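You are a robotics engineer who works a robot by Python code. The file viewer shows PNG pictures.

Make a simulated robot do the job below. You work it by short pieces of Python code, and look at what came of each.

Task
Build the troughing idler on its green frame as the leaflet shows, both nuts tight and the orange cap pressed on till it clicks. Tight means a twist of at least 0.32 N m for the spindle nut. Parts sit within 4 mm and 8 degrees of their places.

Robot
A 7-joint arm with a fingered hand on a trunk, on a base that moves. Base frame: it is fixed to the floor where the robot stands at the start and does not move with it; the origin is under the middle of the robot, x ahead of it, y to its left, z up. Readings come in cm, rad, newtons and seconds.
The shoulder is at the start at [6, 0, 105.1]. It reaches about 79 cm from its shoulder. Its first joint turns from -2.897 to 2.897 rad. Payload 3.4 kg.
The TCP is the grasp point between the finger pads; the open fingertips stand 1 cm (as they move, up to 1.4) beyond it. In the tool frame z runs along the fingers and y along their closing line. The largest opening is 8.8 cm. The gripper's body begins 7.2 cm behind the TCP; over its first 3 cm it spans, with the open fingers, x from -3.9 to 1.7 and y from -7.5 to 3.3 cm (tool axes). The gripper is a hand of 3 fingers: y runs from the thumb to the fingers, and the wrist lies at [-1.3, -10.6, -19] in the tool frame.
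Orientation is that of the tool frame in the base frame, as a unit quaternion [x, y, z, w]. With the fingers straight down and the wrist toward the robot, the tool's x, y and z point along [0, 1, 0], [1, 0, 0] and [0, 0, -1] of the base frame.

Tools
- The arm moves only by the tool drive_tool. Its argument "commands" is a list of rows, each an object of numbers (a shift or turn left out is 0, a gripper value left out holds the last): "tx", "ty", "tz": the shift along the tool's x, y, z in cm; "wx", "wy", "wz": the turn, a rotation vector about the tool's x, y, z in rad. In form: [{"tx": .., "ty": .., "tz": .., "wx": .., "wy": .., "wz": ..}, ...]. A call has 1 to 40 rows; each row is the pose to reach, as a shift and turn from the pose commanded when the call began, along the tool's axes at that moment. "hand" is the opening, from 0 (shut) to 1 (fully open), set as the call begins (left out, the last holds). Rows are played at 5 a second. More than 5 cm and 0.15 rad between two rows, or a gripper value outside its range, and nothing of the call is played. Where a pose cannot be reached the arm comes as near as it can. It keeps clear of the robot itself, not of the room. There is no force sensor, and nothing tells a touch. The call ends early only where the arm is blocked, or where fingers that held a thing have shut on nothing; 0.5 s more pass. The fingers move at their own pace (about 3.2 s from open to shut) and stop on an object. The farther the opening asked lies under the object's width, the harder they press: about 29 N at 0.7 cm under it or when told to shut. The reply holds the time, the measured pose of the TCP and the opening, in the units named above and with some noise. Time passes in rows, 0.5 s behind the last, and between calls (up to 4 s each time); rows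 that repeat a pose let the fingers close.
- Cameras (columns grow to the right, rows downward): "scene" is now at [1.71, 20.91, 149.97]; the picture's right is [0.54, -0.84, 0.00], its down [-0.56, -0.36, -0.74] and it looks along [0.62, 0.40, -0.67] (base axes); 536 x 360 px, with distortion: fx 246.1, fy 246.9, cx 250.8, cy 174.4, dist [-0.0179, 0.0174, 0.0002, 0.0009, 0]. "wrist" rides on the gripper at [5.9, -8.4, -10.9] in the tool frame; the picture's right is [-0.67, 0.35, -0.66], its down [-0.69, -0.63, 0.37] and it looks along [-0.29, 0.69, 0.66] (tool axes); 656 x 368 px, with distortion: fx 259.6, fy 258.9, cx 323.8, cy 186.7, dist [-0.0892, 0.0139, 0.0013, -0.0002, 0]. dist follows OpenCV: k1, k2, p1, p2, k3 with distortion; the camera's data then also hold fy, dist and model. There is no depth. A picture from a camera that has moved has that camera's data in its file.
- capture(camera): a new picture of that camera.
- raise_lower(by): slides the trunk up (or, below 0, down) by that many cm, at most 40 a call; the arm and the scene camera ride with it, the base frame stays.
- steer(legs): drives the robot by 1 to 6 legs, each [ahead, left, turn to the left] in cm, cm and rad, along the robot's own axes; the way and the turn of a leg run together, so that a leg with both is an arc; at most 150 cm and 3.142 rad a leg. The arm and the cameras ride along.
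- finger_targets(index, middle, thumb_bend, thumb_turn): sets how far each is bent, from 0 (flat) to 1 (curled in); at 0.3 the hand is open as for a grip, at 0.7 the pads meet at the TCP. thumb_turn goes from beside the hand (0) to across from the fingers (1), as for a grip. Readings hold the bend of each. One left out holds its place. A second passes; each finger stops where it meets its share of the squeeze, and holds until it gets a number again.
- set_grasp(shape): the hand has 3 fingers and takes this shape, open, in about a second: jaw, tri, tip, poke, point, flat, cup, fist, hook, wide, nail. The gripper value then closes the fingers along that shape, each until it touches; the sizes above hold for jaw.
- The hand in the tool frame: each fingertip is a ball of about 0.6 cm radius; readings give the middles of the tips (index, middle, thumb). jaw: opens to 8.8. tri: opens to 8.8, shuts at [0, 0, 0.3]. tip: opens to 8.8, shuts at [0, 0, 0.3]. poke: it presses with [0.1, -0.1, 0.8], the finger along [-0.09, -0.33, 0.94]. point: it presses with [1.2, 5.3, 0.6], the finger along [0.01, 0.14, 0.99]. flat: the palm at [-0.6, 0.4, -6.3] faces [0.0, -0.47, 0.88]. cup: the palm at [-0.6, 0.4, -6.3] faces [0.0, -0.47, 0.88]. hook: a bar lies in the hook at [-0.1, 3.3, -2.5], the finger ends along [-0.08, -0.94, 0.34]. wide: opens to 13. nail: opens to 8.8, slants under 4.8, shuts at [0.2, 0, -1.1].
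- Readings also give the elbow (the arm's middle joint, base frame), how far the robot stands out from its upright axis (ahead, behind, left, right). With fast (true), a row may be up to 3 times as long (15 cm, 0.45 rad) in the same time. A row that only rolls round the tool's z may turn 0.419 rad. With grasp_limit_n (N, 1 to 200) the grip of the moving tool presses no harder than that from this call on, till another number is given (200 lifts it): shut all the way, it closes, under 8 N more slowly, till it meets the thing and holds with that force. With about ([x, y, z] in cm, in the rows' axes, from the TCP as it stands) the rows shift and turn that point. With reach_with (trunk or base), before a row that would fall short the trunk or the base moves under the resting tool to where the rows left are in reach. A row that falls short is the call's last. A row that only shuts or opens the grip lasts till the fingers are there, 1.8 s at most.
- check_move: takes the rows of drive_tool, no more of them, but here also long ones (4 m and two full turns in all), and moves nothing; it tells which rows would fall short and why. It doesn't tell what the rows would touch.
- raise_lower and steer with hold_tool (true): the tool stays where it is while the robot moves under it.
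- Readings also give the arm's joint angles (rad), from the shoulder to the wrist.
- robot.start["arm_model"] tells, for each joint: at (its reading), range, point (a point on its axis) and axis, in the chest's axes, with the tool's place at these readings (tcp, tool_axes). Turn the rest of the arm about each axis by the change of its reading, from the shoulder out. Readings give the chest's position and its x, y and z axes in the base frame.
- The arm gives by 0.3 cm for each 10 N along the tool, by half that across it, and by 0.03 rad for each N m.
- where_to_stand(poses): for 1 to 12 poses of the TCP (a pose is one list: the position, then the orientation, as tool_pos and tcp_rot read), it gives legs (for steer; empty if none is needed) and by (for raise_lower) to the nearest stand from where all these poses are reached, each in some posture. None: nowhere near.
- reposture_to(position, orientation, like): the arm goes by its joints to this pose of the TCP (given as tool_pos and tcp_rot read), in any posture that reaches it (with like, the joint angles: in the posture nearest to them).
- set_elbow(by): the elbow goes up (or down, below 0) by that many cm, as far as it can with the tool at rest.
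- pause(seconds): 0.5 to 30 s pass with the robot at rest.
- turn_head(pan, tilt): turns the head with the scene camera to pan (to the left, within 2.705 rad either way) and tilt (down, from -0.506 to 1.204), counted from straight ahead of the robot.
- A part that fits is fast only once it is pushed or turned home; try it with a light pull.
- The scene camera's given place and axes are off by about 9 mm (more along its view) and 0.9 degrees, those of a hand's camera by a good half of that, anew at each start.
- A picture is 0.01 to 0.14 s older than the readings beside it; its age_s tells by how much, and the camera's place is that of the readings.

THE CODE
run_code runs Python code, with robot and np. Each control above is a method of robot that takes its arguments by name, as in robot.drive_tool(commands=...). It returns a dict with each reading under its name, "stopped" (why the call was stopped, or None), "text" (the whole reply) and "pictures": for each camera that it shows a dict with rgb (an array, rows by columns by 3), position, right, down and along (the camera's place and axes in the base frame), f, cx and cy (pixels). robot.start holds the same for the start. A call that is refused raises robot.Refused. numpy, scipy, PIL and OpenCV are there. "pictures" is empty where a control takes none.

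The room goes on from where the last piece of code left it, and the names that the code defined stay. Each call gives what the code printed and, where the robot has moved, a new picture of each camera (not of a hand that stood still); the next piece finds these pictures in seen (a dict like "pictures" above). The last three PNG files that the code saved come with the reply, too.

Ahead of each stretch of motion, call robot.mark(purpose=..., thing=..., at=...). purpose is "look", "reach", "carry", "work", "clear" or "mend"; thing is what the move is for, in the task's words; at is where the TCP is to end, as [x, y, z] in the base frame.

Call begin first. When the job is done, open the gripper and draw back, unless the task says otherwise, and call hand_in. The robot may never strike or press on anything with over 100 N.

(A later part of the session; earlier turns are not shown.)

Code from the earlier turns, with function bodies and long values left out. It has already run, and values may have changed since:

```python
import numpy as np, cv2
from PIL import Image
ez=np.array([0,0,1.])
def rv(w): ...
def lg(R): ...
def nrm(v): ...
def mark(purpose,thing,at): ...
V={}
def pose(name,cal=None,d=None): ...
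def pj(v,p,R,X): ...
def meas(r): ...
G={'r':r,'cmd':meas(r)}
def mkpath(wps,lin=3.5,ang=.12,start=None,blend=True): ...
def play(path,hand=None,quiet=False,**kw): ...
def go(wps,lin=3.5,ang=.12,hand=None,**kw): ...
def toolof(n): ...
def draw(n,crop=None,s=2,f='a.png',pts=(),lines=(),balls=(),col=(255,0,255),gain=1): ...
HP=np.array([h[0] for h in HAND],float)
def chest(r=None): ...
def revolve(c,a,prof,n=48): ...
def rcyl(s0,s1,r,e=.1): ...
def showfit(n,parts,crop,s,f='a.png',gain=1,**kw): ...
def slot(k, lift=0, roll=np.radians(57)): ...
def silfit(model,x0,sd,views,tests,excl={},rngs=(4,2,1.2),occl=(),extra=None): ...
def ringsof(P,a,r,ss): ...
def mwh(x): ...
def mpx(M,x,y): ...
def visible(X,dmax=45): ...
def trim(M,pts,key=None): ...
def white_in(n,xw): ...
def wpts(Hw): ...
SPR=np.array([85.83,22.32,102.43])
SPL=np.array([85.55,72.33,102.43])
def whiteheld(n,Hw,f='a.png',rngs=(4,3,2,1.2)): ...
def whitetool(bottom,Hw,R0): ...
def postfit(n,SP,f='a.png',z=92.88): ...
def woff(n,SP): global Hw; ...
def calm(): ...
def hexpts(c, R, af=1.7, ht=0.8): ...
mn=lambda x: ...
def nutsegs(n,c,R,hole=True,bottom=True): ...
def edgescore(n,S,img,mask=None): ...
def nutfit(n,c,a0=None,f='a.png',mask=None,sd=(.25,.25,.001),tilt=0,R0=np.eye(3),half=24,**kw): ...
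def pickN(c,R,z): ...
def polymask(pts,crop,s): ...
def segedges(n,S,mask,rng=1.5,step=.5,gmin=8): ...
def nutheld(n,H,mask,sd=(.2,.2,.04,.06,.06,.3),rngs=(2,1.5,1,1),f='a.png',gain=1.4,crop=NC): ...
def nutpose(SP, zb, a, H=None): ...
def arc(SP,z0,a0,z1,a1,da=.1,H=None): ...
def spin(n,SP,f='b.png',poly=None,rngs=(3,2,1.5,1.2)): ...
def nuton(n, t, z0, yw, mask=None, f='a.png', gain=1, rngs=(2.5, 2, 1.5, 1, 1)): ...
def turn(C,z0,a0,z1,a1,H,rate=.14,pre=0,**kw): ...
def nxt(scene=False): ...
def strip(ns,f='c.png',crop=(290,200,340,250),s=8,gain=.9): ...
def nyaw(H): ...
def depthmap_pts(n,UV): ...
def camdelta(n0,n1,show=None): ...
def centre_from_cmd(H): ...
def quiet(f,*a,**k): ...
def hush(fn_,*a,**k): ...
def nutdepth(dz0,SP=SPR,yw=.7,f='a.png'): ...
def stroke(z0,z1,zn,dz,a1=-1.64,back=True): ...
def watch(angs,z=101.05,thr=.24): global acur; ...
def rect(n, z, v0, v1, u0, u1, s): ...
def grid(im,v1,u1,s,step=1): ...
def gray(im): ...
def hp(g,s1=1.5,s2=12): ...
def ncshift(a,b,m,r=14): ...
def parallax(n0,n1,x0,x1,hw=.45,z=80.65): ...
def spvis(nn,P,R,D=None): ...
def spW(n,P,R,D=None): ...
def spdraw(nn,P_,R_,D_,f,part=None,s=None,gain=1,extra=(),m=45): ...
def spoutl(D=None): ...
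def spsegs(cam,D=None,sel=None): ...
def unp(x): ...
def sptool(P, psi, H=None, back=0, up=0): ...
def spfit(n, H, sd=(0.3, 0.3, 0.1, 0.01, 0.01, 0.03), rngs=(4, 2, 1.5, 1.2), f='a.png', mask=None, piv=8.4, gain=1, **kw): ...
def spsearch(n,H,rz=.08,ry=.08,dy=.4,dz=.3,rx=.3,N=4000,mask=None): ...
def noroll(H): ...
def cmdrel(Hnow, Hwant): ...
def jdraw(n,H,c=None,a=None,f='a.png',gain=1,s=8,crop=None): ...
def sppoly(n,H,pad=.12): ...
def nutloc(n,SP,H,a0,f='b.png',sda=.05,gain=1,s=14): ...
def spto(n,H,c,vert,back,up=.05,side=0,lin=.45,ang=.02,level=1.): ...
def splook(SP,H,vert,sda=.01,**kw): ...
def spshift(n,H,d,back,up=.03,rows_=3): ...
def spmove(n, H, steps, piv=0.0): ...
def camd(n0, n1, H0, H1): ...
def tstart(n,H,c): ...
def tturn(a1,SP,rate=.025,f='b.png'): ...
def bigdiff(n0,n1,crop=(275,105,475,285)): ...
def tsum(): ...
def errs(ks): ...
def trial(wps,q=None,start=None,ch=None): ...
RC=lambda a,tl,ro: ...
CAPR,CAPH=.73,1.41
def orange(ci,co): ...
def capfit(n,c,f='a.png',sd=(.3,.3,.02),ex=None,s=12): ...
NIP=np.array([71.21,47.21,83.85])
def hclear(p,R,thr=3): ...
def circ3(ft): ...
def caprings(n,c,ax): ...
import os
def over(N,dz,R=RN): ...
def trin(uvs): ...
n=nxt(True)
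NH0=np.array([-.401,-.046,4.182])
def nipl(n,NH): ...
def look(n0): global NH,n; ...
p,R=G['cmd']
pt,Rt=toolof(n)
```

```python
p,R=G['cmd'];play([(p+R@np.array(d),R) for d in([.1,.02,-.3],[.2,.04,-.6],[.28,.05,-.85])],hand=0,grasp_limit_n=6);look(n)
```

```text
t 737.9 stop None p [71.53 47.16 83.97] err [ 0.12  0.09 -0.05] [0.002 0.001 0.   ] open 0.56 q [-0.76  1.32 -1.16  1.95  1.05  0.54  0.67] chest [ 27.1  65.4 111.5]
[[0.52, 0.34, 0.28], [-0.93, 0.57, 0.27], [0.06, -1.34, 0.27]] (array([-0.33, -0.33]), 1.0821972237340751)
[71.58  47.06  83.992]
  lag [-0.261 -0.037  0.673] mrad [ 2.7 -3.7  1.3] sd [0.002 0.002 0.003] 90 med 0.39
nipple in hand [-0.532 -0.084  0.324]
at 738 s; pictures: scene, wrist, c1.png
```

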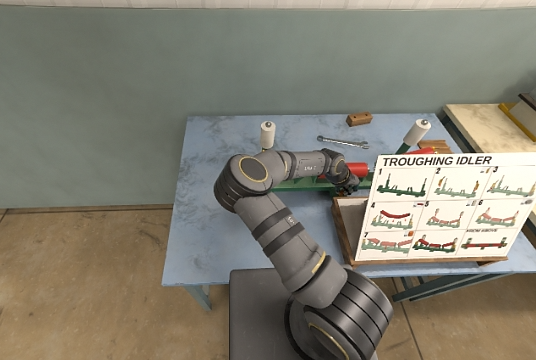

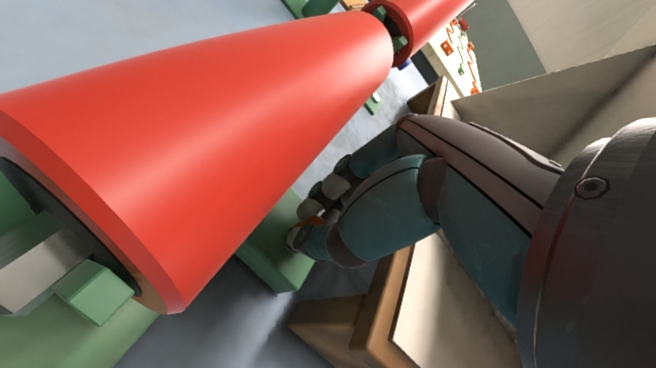

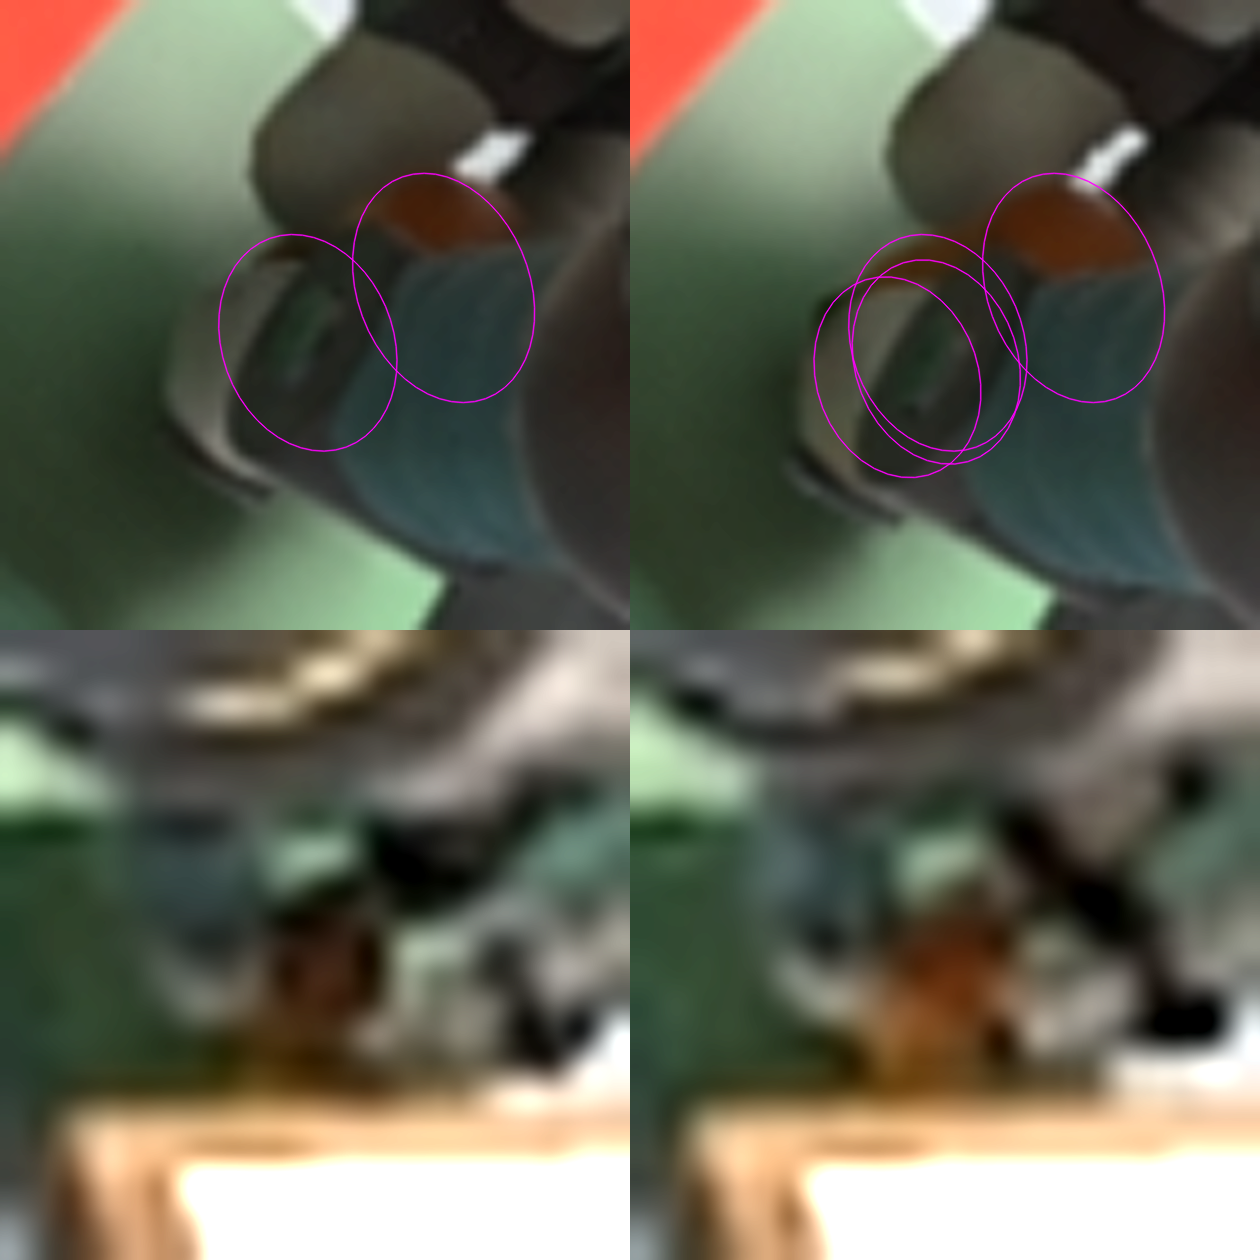

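```python
p,R=G['cmd'];play([(p+R@np.array(d),R) for d in([0,0,-.17],[0,0,-.35])]);look(n)
```

```text
t 738.6 stop None p [71.5  47.16 84.08] err [ 0.09  0.09 -0.29] [0.004 0.003 0.   ] open 0.64 q [-0.76  1.32 -1.17  1.95  1.04  0.54  0.67] chest [ 27.1  65.4 111.6]
[[0.54, 0.45, 0.29], [-0.91, 0.75, 0.35], [0.06, -1.34, 0.27]] (array([-0.364, -0.267]), 1.1540021650521055)
[71.524 47.101 84.055]
  lag [-0.013 -0.031  0.254] mrad [ 0.9 -2.8 -0.4] sd [0.002 0.001 0.003] 82 med 0.18
nipple in hand [-0.518 -0.053  0.422]
at 739 s; pictures: scene, wrist, c1.png
```

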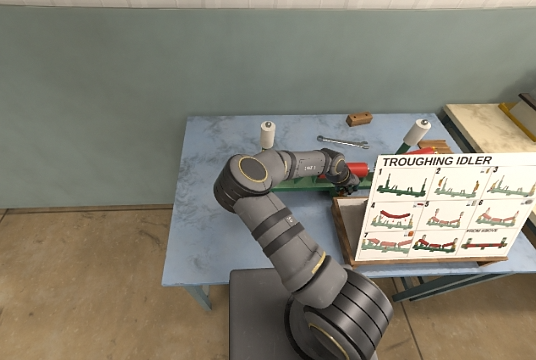

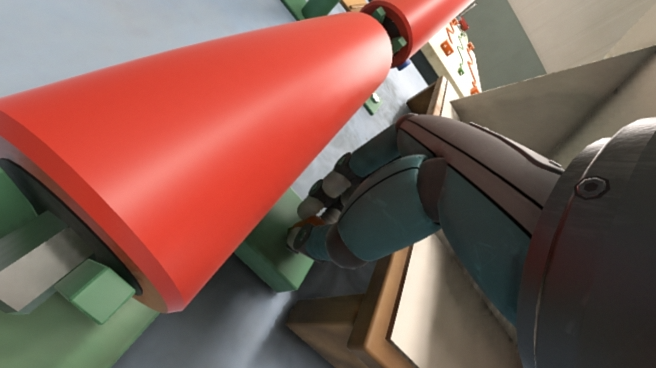

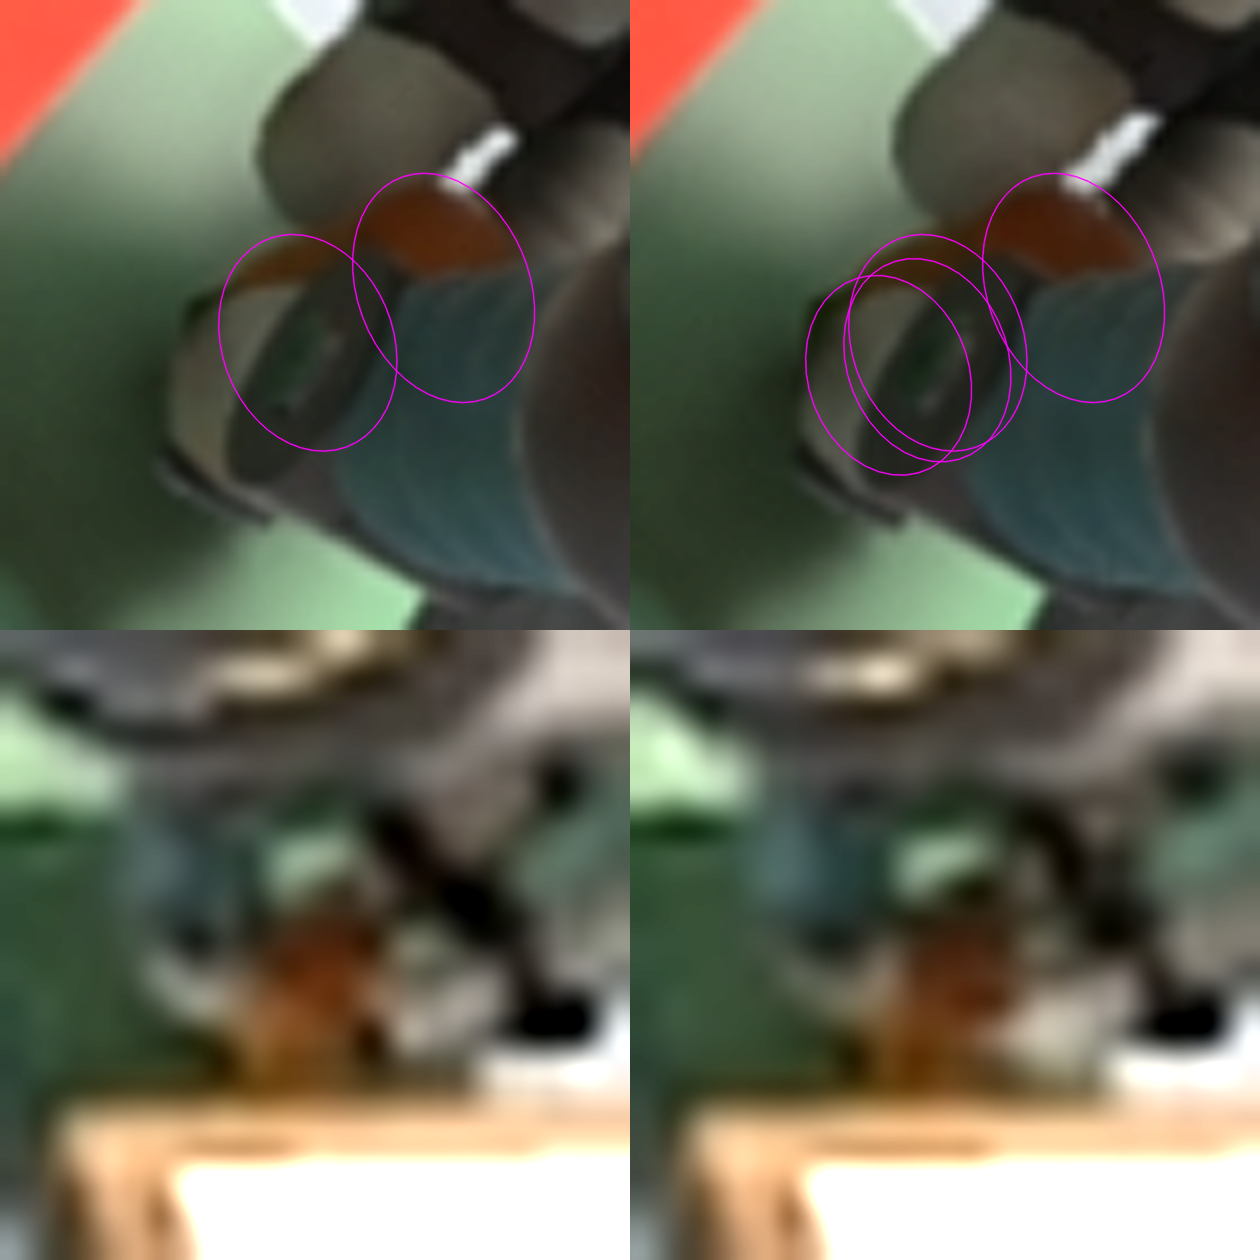

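```python
p,R=G['cmd'];mark('clear','orange cap',p+[0,0,3.6])
play([(p-[0,0,.25],R),(p-[0,0,.25],R),(p-[0,0,.2],R),(p+[0,0,.1],R),(p+[0,0,.7],R),(p+[0,0,1.7],R),(p+[0,0,2.8],R),(p+[0,0,3.6],R)],hand=.3)
n=nxt(True);print(G['r']['fingertips']);print(toolof(n))
draw(n,(0,0,656,368),2,'c1.png')
draw('W233',(245,220,300,275),11,'m0.png',gain=1.2);draw(n,(245,220,300,275),11,'m1.png',gain=1.2)
draw('S233',(331,181,353,203),27.5,'m2.png',gain=2.);draw('S'+n[1:],(331,181,353,203),27.5,'m3.png',gain=2.)
ims=[np.array(Image.open('m%d.png'%i)) for i in range(4)]
for i in range(4): os.remove('m%d.png'%i)
Image.fromarray(np.vstack([np.hstack(ims[:2]),np.hstack(ims[2:])])).save('c2.png')
```

```text
t 740.7 stop None p [71.38 46.98 87.99] err [-0.04 -0.09  0.02] [0.004 0.003 0.   ] open 2.65 q [-0.8   1.27 -1.26  1.99  1.    0.61  0.64] chest [ 27.1  65.3 111.5]
[[0.53, 1.91, 0.3], [-0.94, 1.97, 0.3], [0.01, -1.94, 0.29]]
(array([71.381, 46.977, 87.846]), array([[ 0.995,  0.101,  0.   ],
       [ 0.101, -0.995,  0.004],
       [ 0.001, -0.003, -1.   ]]))
at 741 s; pictures: scene, wrist, c1.png, c2.png
```

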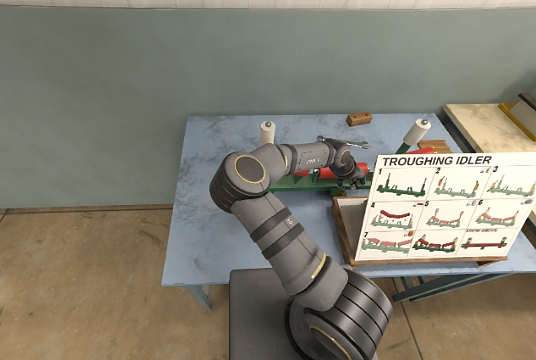

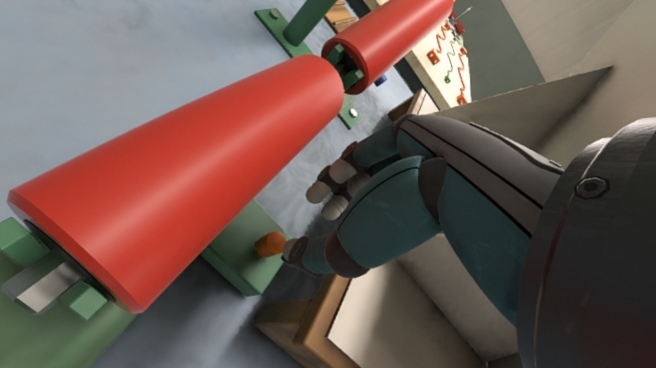

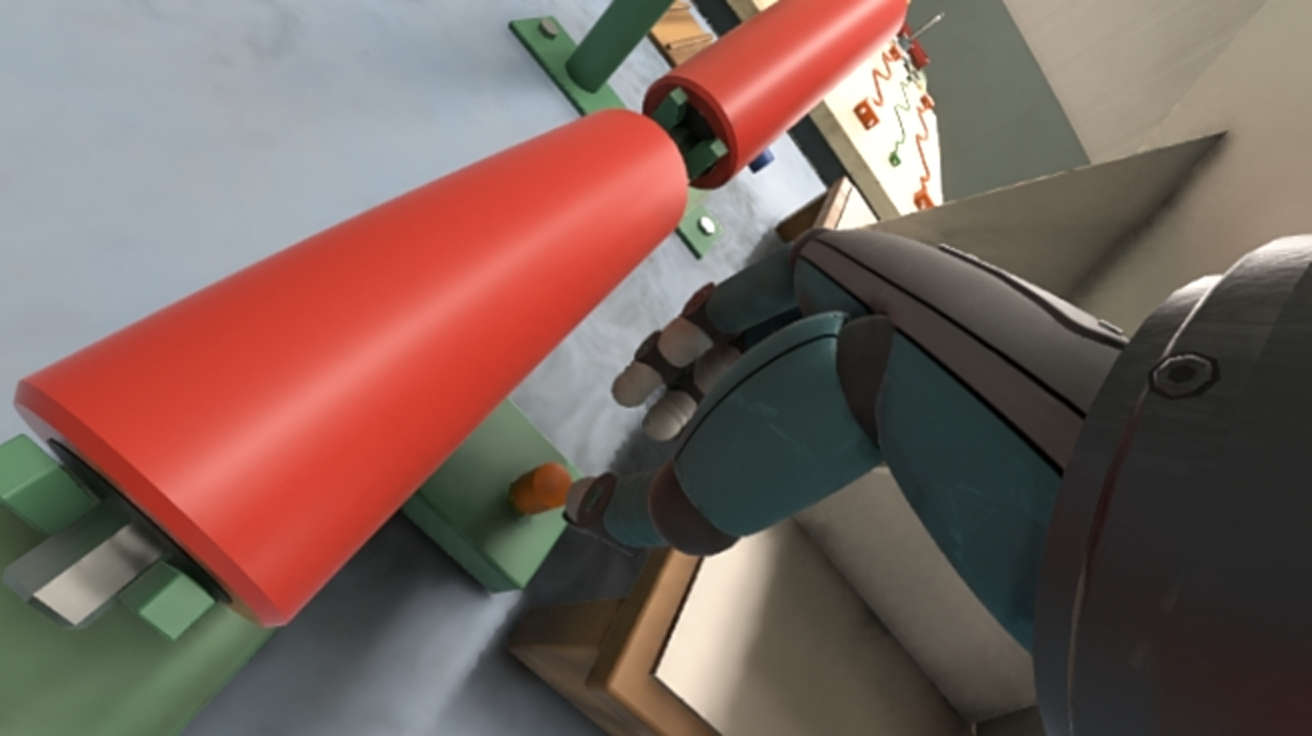

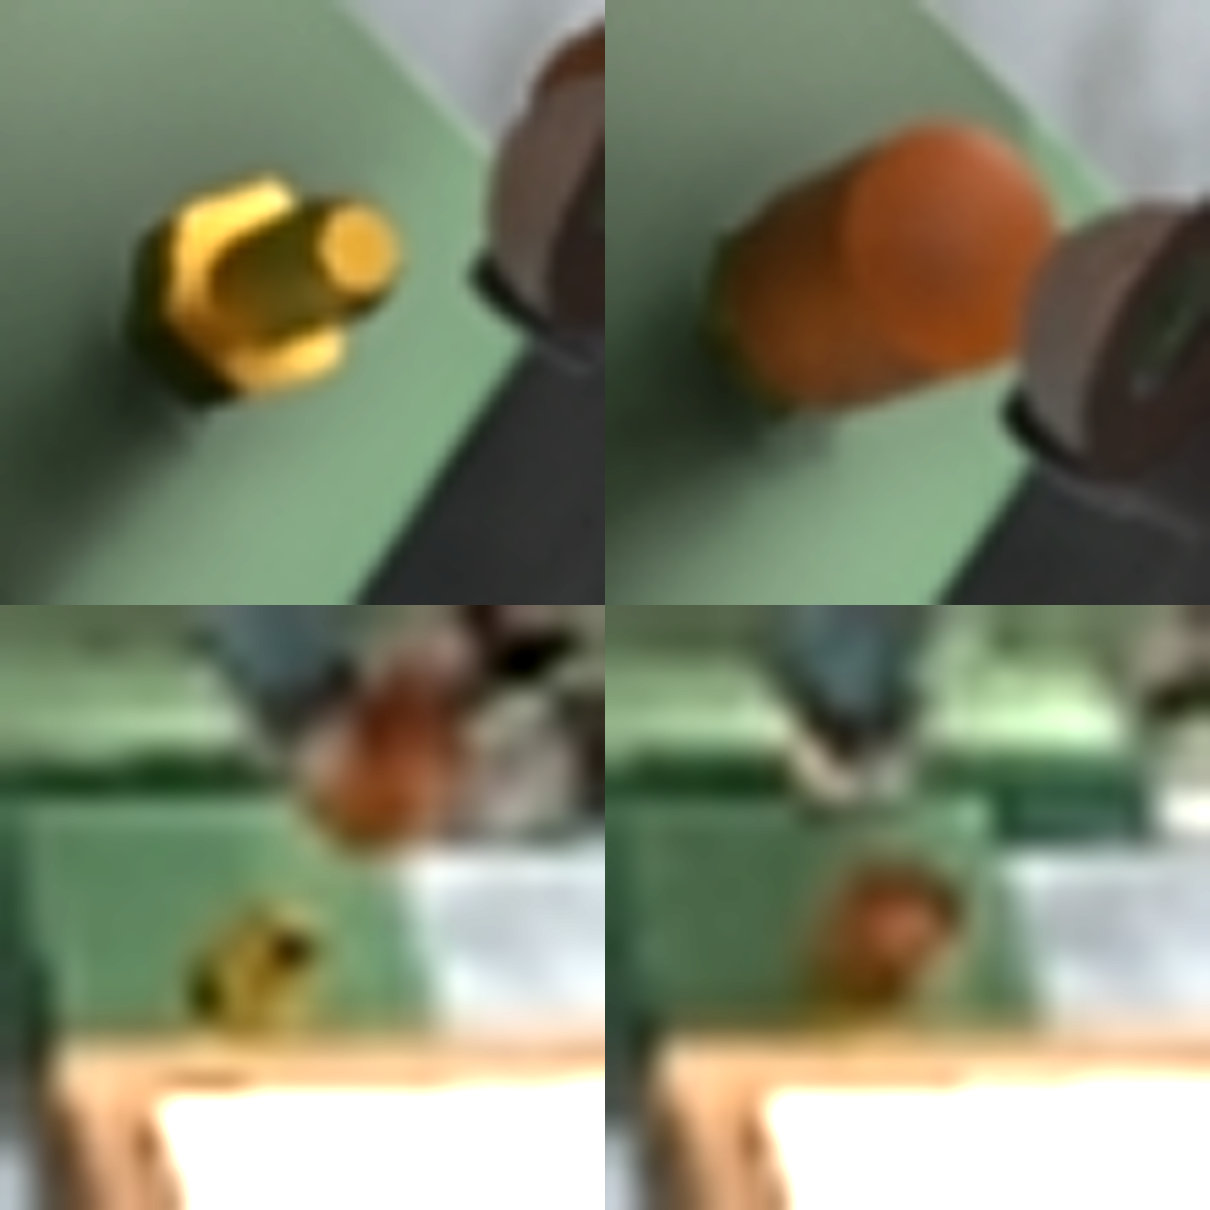

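```python
xm,xc=camd('W233',n,None,None);NHn=rv(xm[3:]).T@(NH0-xm[:3]);pt,Rt=toolof(n);Xn=pt+Rt@NHn
m=lambda x:[revolve(Xn+x[:3],nrm(ez+[x[3],x[4],0]),rcyl(0,CAPH,CAPR,.03))]
x=silfit(m,[0,0,-1.2,0,0],[.02,.02,.5,.02,.02],[n],[orange],{n:[[(281,238),(300,232),(300,275),(279,275)]]},rngs=(3,2,1.5,1.2))
showfit(n,m(x),(245,220,300,275),16,'c1.png',gain=1.3,lines=ringsof(Xn,ez,.7,[-1.2,-1.65]),col=(0,255,255))
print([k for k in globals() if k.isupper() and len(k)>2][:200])
```

```text
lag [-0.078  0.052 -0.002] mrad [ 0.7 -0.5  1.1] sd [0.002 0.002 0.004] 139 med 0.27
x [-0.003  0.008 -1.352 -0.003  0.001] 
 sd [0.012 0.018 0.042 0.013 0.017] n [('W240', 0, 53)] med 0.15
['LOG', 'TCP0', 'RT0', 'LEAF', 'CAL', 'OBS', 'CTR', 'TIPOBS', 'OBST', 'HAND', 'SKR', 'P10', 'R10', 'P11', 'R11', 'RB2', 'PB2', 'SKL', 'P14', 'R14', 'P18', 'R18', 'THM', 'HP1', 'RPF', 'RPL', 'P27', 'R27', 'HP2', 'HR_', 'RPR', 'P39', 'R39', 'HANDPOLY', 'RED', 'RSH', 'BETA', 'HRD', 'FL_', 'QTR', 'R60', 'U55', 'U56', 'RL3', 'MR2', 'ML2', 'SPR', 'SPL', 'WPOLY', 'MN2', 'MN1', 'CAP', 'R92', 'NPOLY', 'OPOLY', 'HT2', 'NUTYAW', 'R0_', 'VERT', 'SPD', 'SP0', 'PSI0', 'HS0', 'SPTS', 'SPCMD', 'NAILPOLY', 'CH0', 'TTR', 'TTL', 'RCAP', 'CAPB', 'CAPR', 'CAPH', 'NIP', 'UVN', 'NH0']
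at 741 s; pictures: c1.png
```

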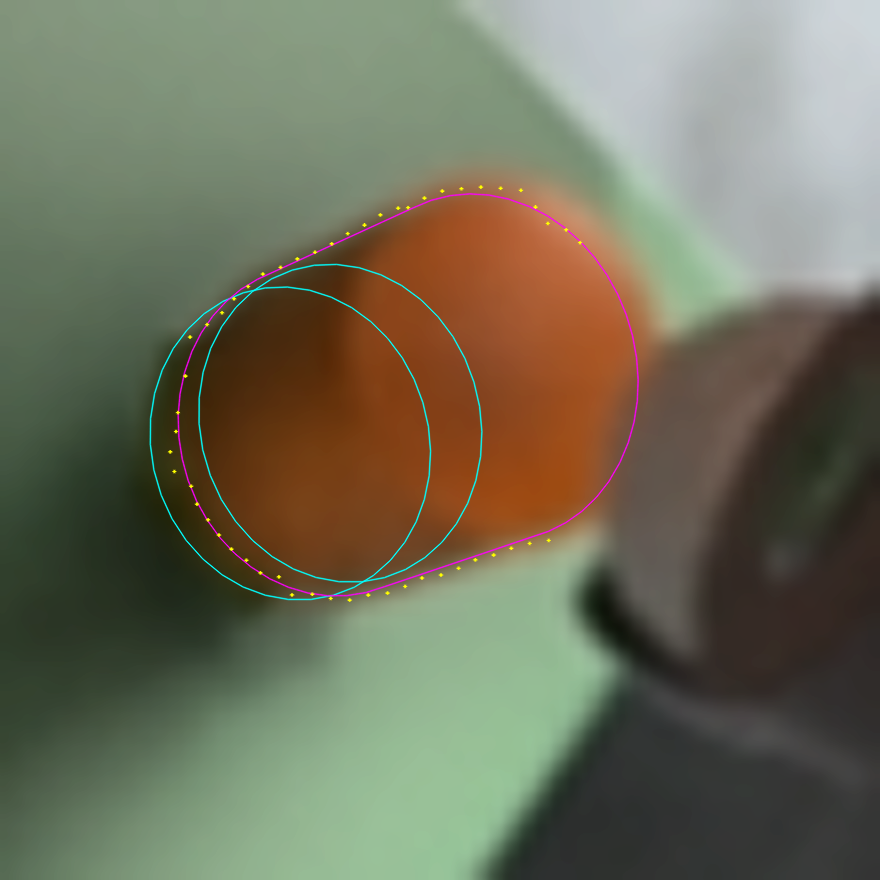

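```python
print(NHn)
p,R=G['cmd'];tg=(p+R@np.array([.0,-.07,3.95]),R)
mark('work','orange cap',tg[0])
go([tg],1.1,.05);play([tg]*2,hand=0,grasp_limit_n=2)
NH=NHn.copy();look(n)
```

```text
[-0.246 -0.186  4.134]
t 742.2 stop None p [71.34 47.08 84.05] err [-0.08 -0.06  0.03] [0.002 0.003 0.   ] open 2.65 q [-0.76  1.32 -1.17  1.96  1.05  0.54  0.66] chest [ 27.1  65.3 111.5]
t 744.1 stop None p [71.36 47.09 84.08] err [-0.05 -0.05  0.06] [0.    0.003 0.   ] open 0.69 q [-0.76  1.32 -1.17  1.96  1.05  0.54  0.66] chest [ 27.1  65.2 111.5]
[[0.52, 0.69, 0.36], [-0.87, 0.5, 0.42], [0.03, -1.68, 0.23]] (array([-0.035, -0.431]), 1.2507212540174633)
[71.384 47.012 83.967]
  lag [ 0.073 -0.016 -0.082] mrad [ 6.3 20.   4.4] sd [0.004 0.003 0.005] 82 med 3.82
nipple in hand [-0.324 -0.096  0.26 ]
at 744 s; pictures: scene, wrist, c1.png
```

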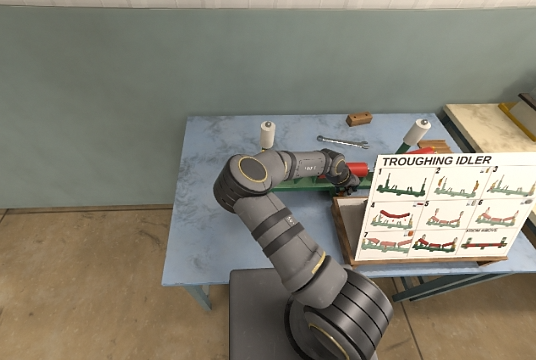

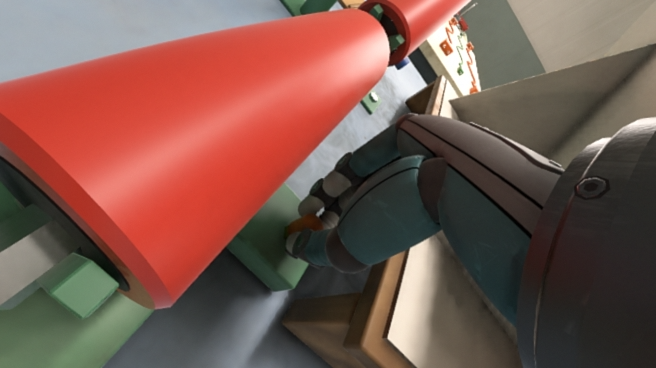

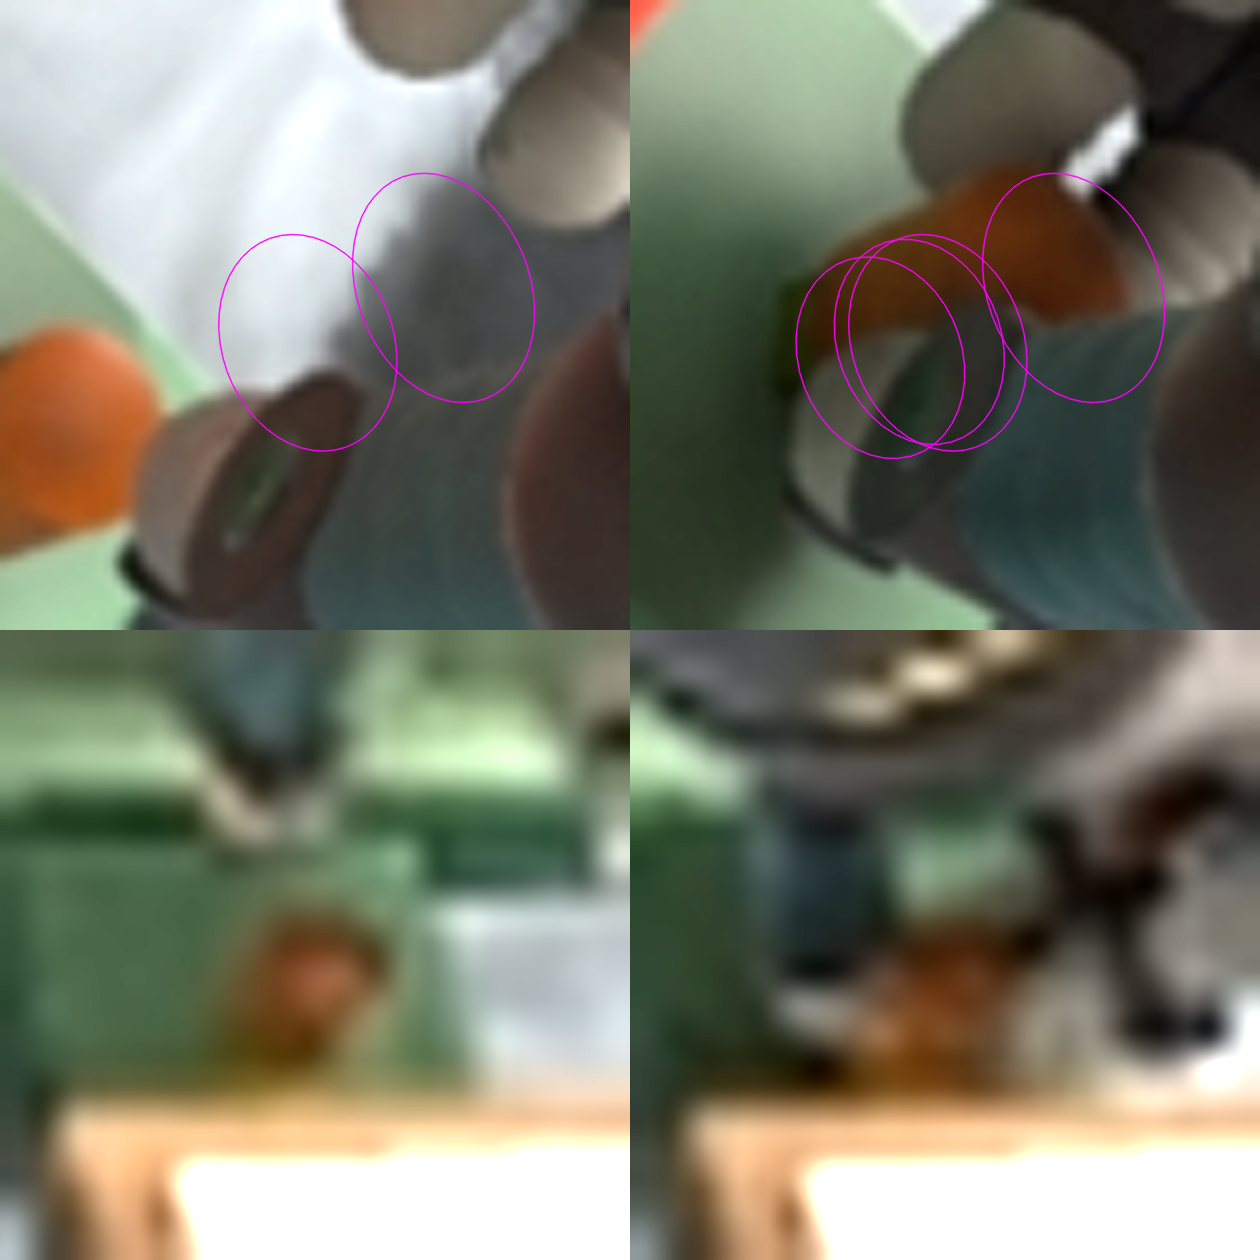

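```python
NH=np.array([-.22,-.16,.3])
p,R=G['cmd'];play([(p+R@np.array(d),R) for d in([0,0,-.25],[0,0,-.5])]);look(n)
```

```text
t 744.9 stop None p [71.28 46.9  84.14] err [-0.14 -0.24 -0.38] [0.002 0.003 0.   ] open 0.7 q [-0.76  1.32 -1.17  1.96  1.04  0.54  0.66] chest [ 27.1  65.2 111.5]
[[0.52, 0.69, 0.36], [-0.88, 0.53, 0.47], [0.03, -1.68, 0.23]] (array([-0.062, -0.425]), 1.2579512487548137)
[71.379 47.053 84.214]
  lag [0.055 0.002 0.296] mrad [ 0.1 -2.7 -1.2] sd [0.003 0.002 0.004] 95 med 0.53
nipple in hand [-0.273 -0.163  0.505]
at 745 s; pictures: scene, wrist, c1.png
```

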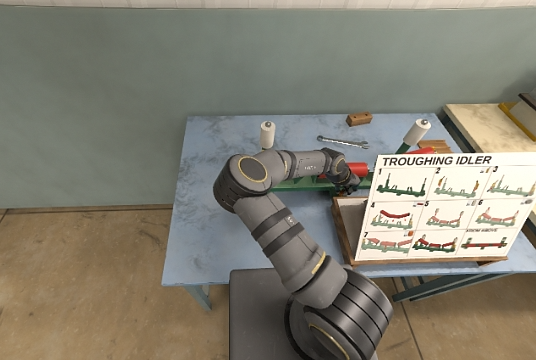

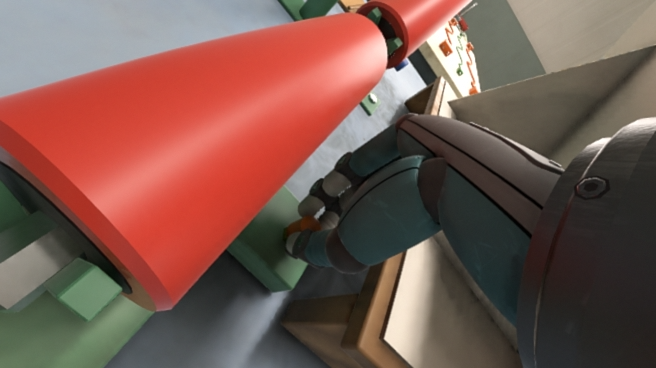

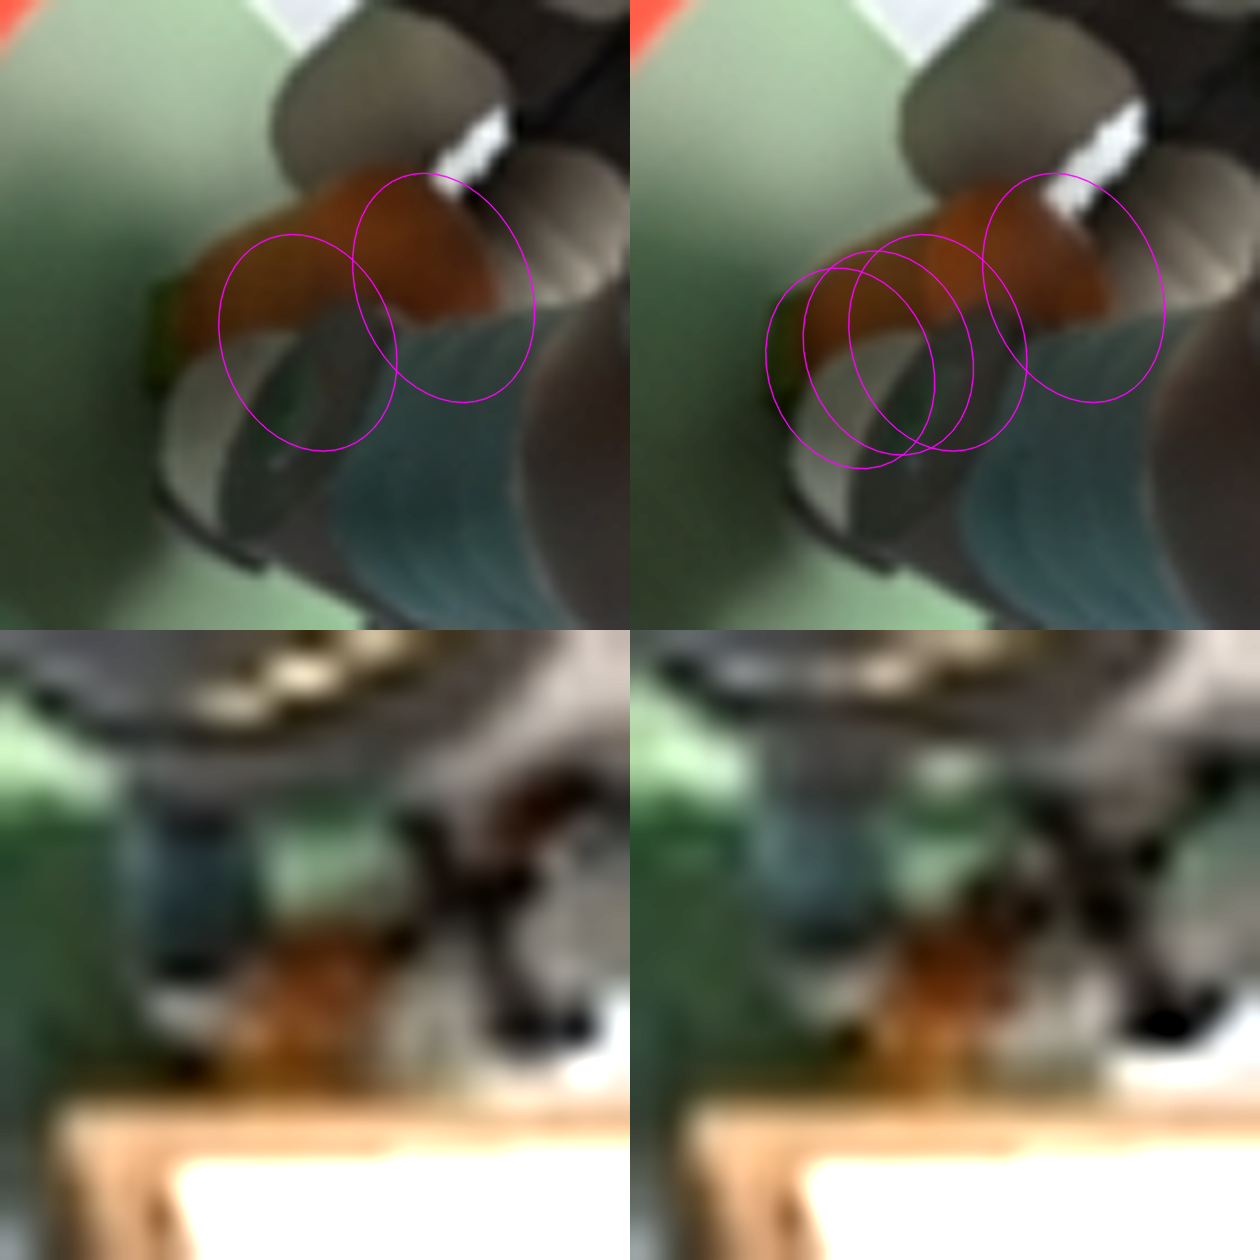

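```python
p,R=G['cmd'];up=np.array([75.5,49,100.])
pa=[(p-[0,0,.2],R),(p-[0,0,.2],R),(p,R),(p+[0,0,.5],R),(p+[0,0,1.5],R)]
wps=[(p+[0,0,5],R),(p+[.8,0,9.5],R),(up,R)]
trial(wps,ch=chest())
mark('clear','orange cap',up)
play(pa+mkpath(wps,3.,.1,start=pa[-1]),hand=.3,grasp_limit_n=200)
n=nxt(True)
draw(n,(0,0,656,368),2,'c1.png');draw('S'+n[1:],(150,80,536,300),3,'c2.png')
uv=pj(V[n],*pose(n),NIP-[0,0,.7])[0].astype(int);draw(n,(uv[0]-30,uv[1]-30,uv[0]+30,uv[1]+30),12,'c3.png')
```

```text
q [-0.86  1.19 -1.54  1.8   0.79  0.94  0.73] sw -1.23 q6min 0.56 dq 0.04 err 0.000 {'riser': (2.5, 'ttip'), 'gusL': (4.5, 'pip'), 'beam': (2.6, 'ftip'), 'forks': (3.9, 'cam'), 'mid': (1.7, 'pip'), 'wingL': (3.2, 'cam'), 'board': (4.7, 'wrist')}
t 747.9 stop None p [75.33 48.92 99.94] err [-0.17 -0.08 -0.06] [0.002 0.003 0.003] open 2.63 q [-0.85  1.19 -1.54  1.79  0.78  0.94  0.73] chest [ 27.1  65.3 111.5]
at 748 s; pictures: scene, wrist, c1.png, c2.png, c3.png
```

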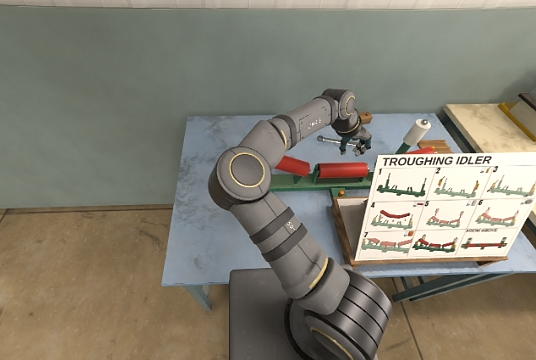

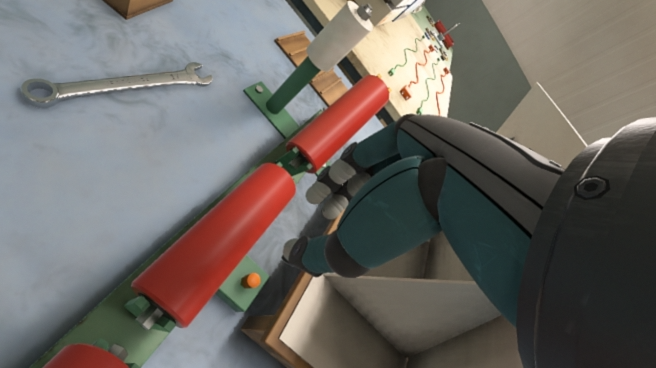

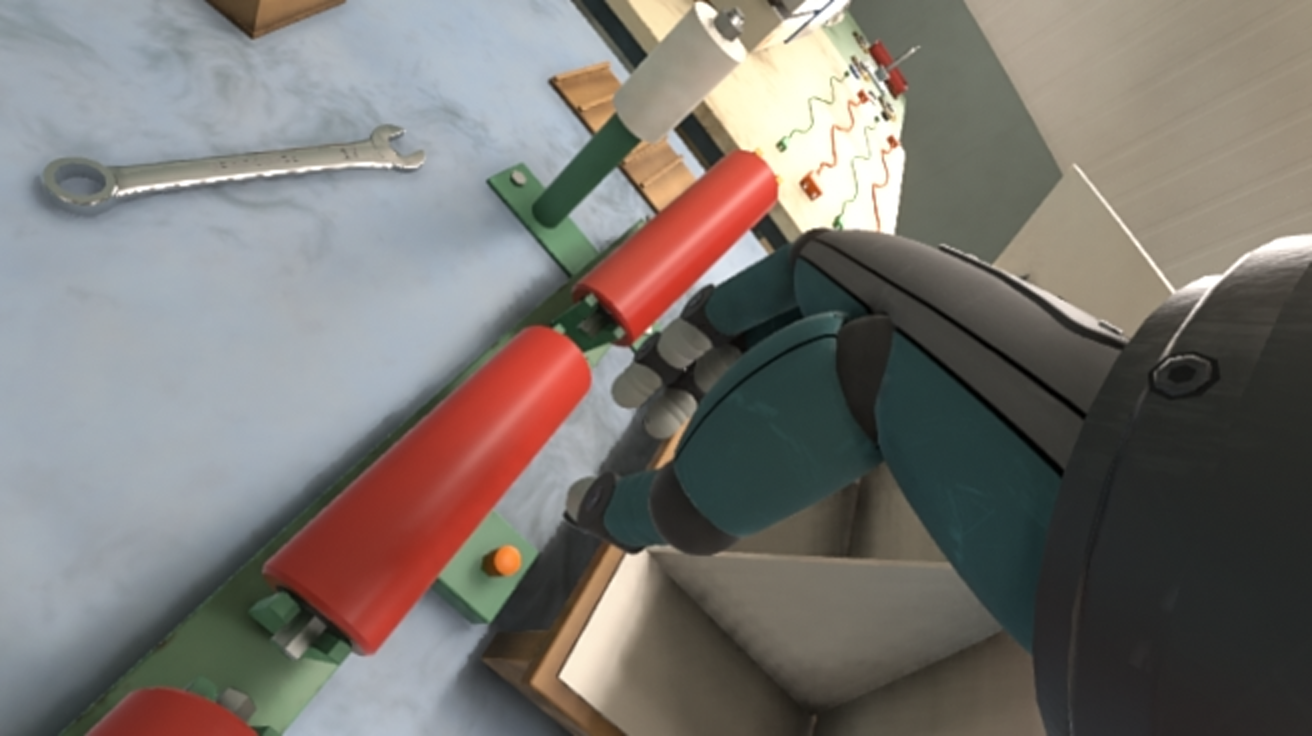

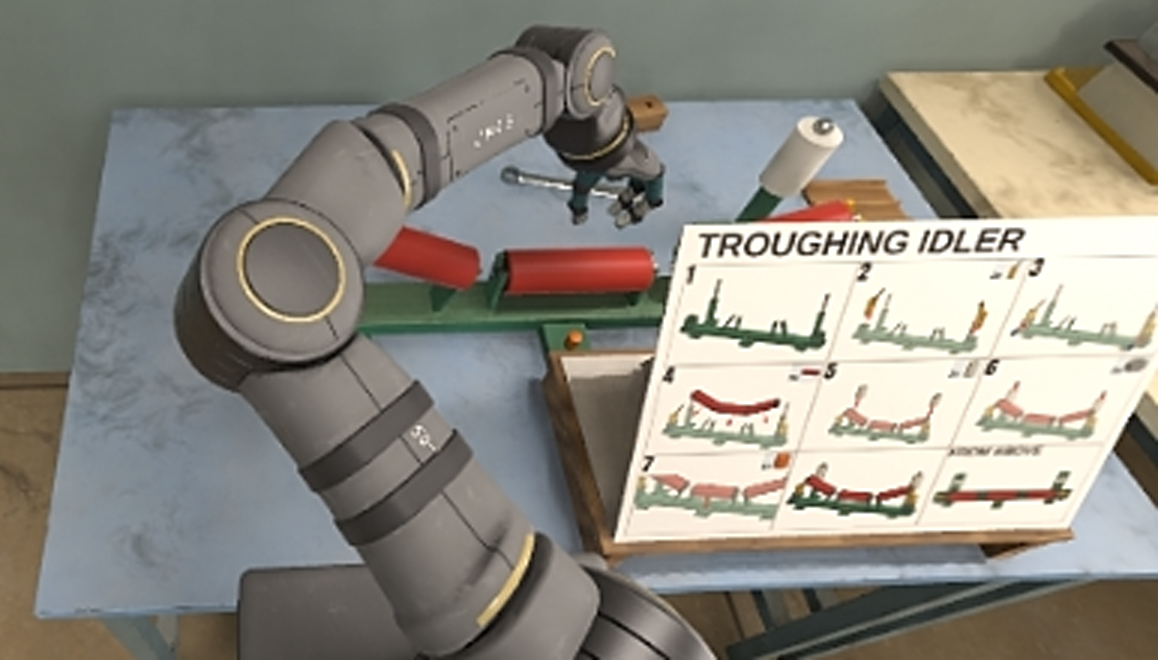

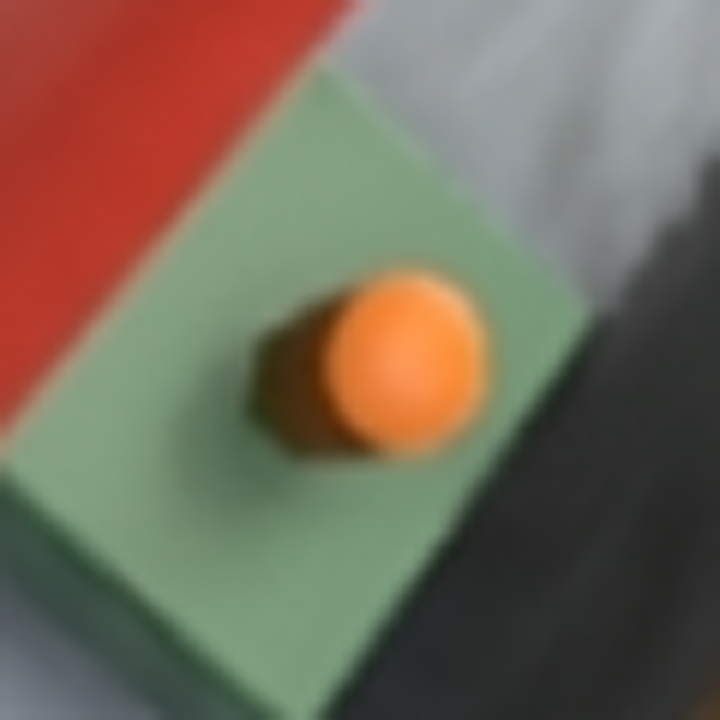

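```python
for k in range(190,222):
    m='W%d'%k
    if m not in V: continue
    r=V[m]['r'];pm,Rm=meas(r);pc,Rc_=V[m]['cmd'];pt,Rt=toolof(m);pa=(pm+4*pt)/5
    S_=np.array(SPR[:2] if pc[1]<47 else SPL[:2]);d=pc[:2]-S_;tc=np.array([d[1],-d[0]])/np.linalg.norm(d)
    print(m,r['clock'],np.round(pc,1),'lever %.1f ang %.1f'%(np.linalg.norm(d),np.degrees(np.arctan2(d[1],d[0]))),'lag cw %.2f'%((pc-pa)[:2]@tc),'yaw lag mrad %.0f'%(1e3*lg(Rm@Rc_.T)[2]),'open',r['opening'])
draw('S227',(235,165,505,280),5,'c1.png')
```

```text
W190 664.4 [ 92.1  27.9 102.1] lever 8.4 ang 41.8 lag cw 0.14 yaw lag mrad 3 open 1.15
W191 665.4 [ 92.3  27.7 102.1] lever 8.4 ang 39.4 lag cw 0.14 yaw lag mrad -1 open 1.15
W192 666.3 [ 92.6  27.4 102.1] lever 8.4 ang 37.1 lag cw 0.15 yaw lag mrad -2 open 1.11
W193 667.2 [ 92.8  27.1 102.1] lever 8.4 ang 34.7 lag cw 0.26 yaw lag mrad 6 open 1.11
W194 668.0 [ 92.9  26.8 102.1] lever 8.4 ang 32.4 lag cw 0.19 yaw lag mrad -0 open 1.11
W195 668.9 [ 93.1  26.5 102.1] lever 8.4 ang 30.0 lag cw 0.25 yaw lag mrad -4 open 1.11
W196 669.8 [ 93.3  26.2 102.1] lever 8.4 ang 27.7 lag cw 0.30 yaw lag mrad -3 open 1.11
W197 670.6 [ 93.2  26.5 102.1] lever 8.4 ang 29.4 lag cw 0.10 yaw lag mrad 1 open 1.11
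W198 671.7 [ 92.9  26.9 102.1] lever 8.4 ang 32.7 lag cw -0.03 yaw lag mrad -1 open 1.15
W199 673.7 [ 95.4  29.5 102.6] lever 11.9 ang 36.7 lag cw -0.16 yaw lag mrad -3 open 1.29
W200 679.3 [ 96.9  78.3 102.2] lever 12.8 ang 27.9 lag cw -0.02 yaw lag mrad -2 open 1.19
W201 681.2 [ 95.   76.9 102. ] lever 10.5 ang 26.1 lag cw -0.05 yaw lag mrad -0 open 1.19
W202 681.9 [ 94.8  77.  102.1] lever 10.3 ang 26.9 lag cw -0.14 yaw lag mrad -0 open 1.19
W203 683.0 [ 94.3  76.5 102.1] lever 9.7 ang 25.7 lag cw -0.03 yaw lag mrad 2 open 1.19
W204 684.4 [ 93.4  75.9 102.1] lever 8.6 ang 24.3 lag cw -0.10 yaw lag mrad 2 open 1.19
W205 685.1 [ 93.6  75.5 102.1] lever 8.6 ang 21.3 lag cw 0.03 yaw lag mrad 3 open 1.19
W206 686.0 [ 93.7  75.1 102.1] lever 8.6 ang 18.4 lag cw 0.08 yaw lag mrad 0 open 1.2
W207 686.9 [ 93.9  74.6 102.1] lever 8.6 ang 15.5 lag cw 0.11 yaw lag mrad 2 open 1.19
W208 687.9 [ 94.   74.2 102.1] lever 8.6 ang 12.5 lag cw 0.22 yaw lag mrad 2 open 1.19
W209 688.7 [ 94.   73.8 102.1] lever 8.6 ang 10.2 lag cw 0.16 yaw lag mrad 1 open 1.18
W210 689.5 [ 94.1  73.4 102.1] lever 8.6 ang 7.2 lag cw 0.11 yaw lag mrad 2 open 1.17
W211 690.5 [ 94.1  73.  102.1] lever 8.6 ang 4.3 lag cw 0.09 yaw lag mrad 5 open 1.15
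W212 691.2 [ 94.2  72.5 102.1] lever 8.6 ang 1.3 lag cw 0.23 yaw lag mrad -0 open 1.15
W213 692.1 [ 94.1  72.7 102.1] lever 8.6 ang 2.8 lag cw 0.16 yaw lag mrad -1 open 1.15
W214 693.2 [ 94.1  73.4 102.1] lever 8.6 ang 6.9 lag cw -0.11 yaw lag mrad -1 open 1.14
W215 694.0 [ 94.1  73.1 102.1] lever 8.6 ang 5.1 lag cw -0.04 yaw lag mrad 2 open 1.14
W216 694.8 [ 94.1  72.9 102.1] lever 8.6 ang 3.7 lag cw 0.13 yaw lag mrad 0 open 1.14
W217 695.5 [ 94.1  72.7 102.1] lever 8.6 ang 2.2 lag cw 0.09 yaw lag mrad 7 open 1.05
W218 696.3 [ 94.2  72.4 102.1] lever 8.6 ang 0.7 lag cw 0.15 yaw lag mrad 6 open 1.05
W219 697.0 [ 94.1  72.1 102.1] lever 8.6 ang -1.6 lag cw 0.27 yaw lag mrad 1 open 1.04
W220 697.0 [ 94.1  72.1 102.1] lever 8.6 ang -1.6 lag cw 0.27 yaw lag mrad 1 open 1.04
W221 698.3 [ 94.1  72.9 102.1] lever 8.6 ang 3.7 lag cw 0.16 yaw lag mrad -2 open 1.04
at 748 s; pictures: c1.png
```

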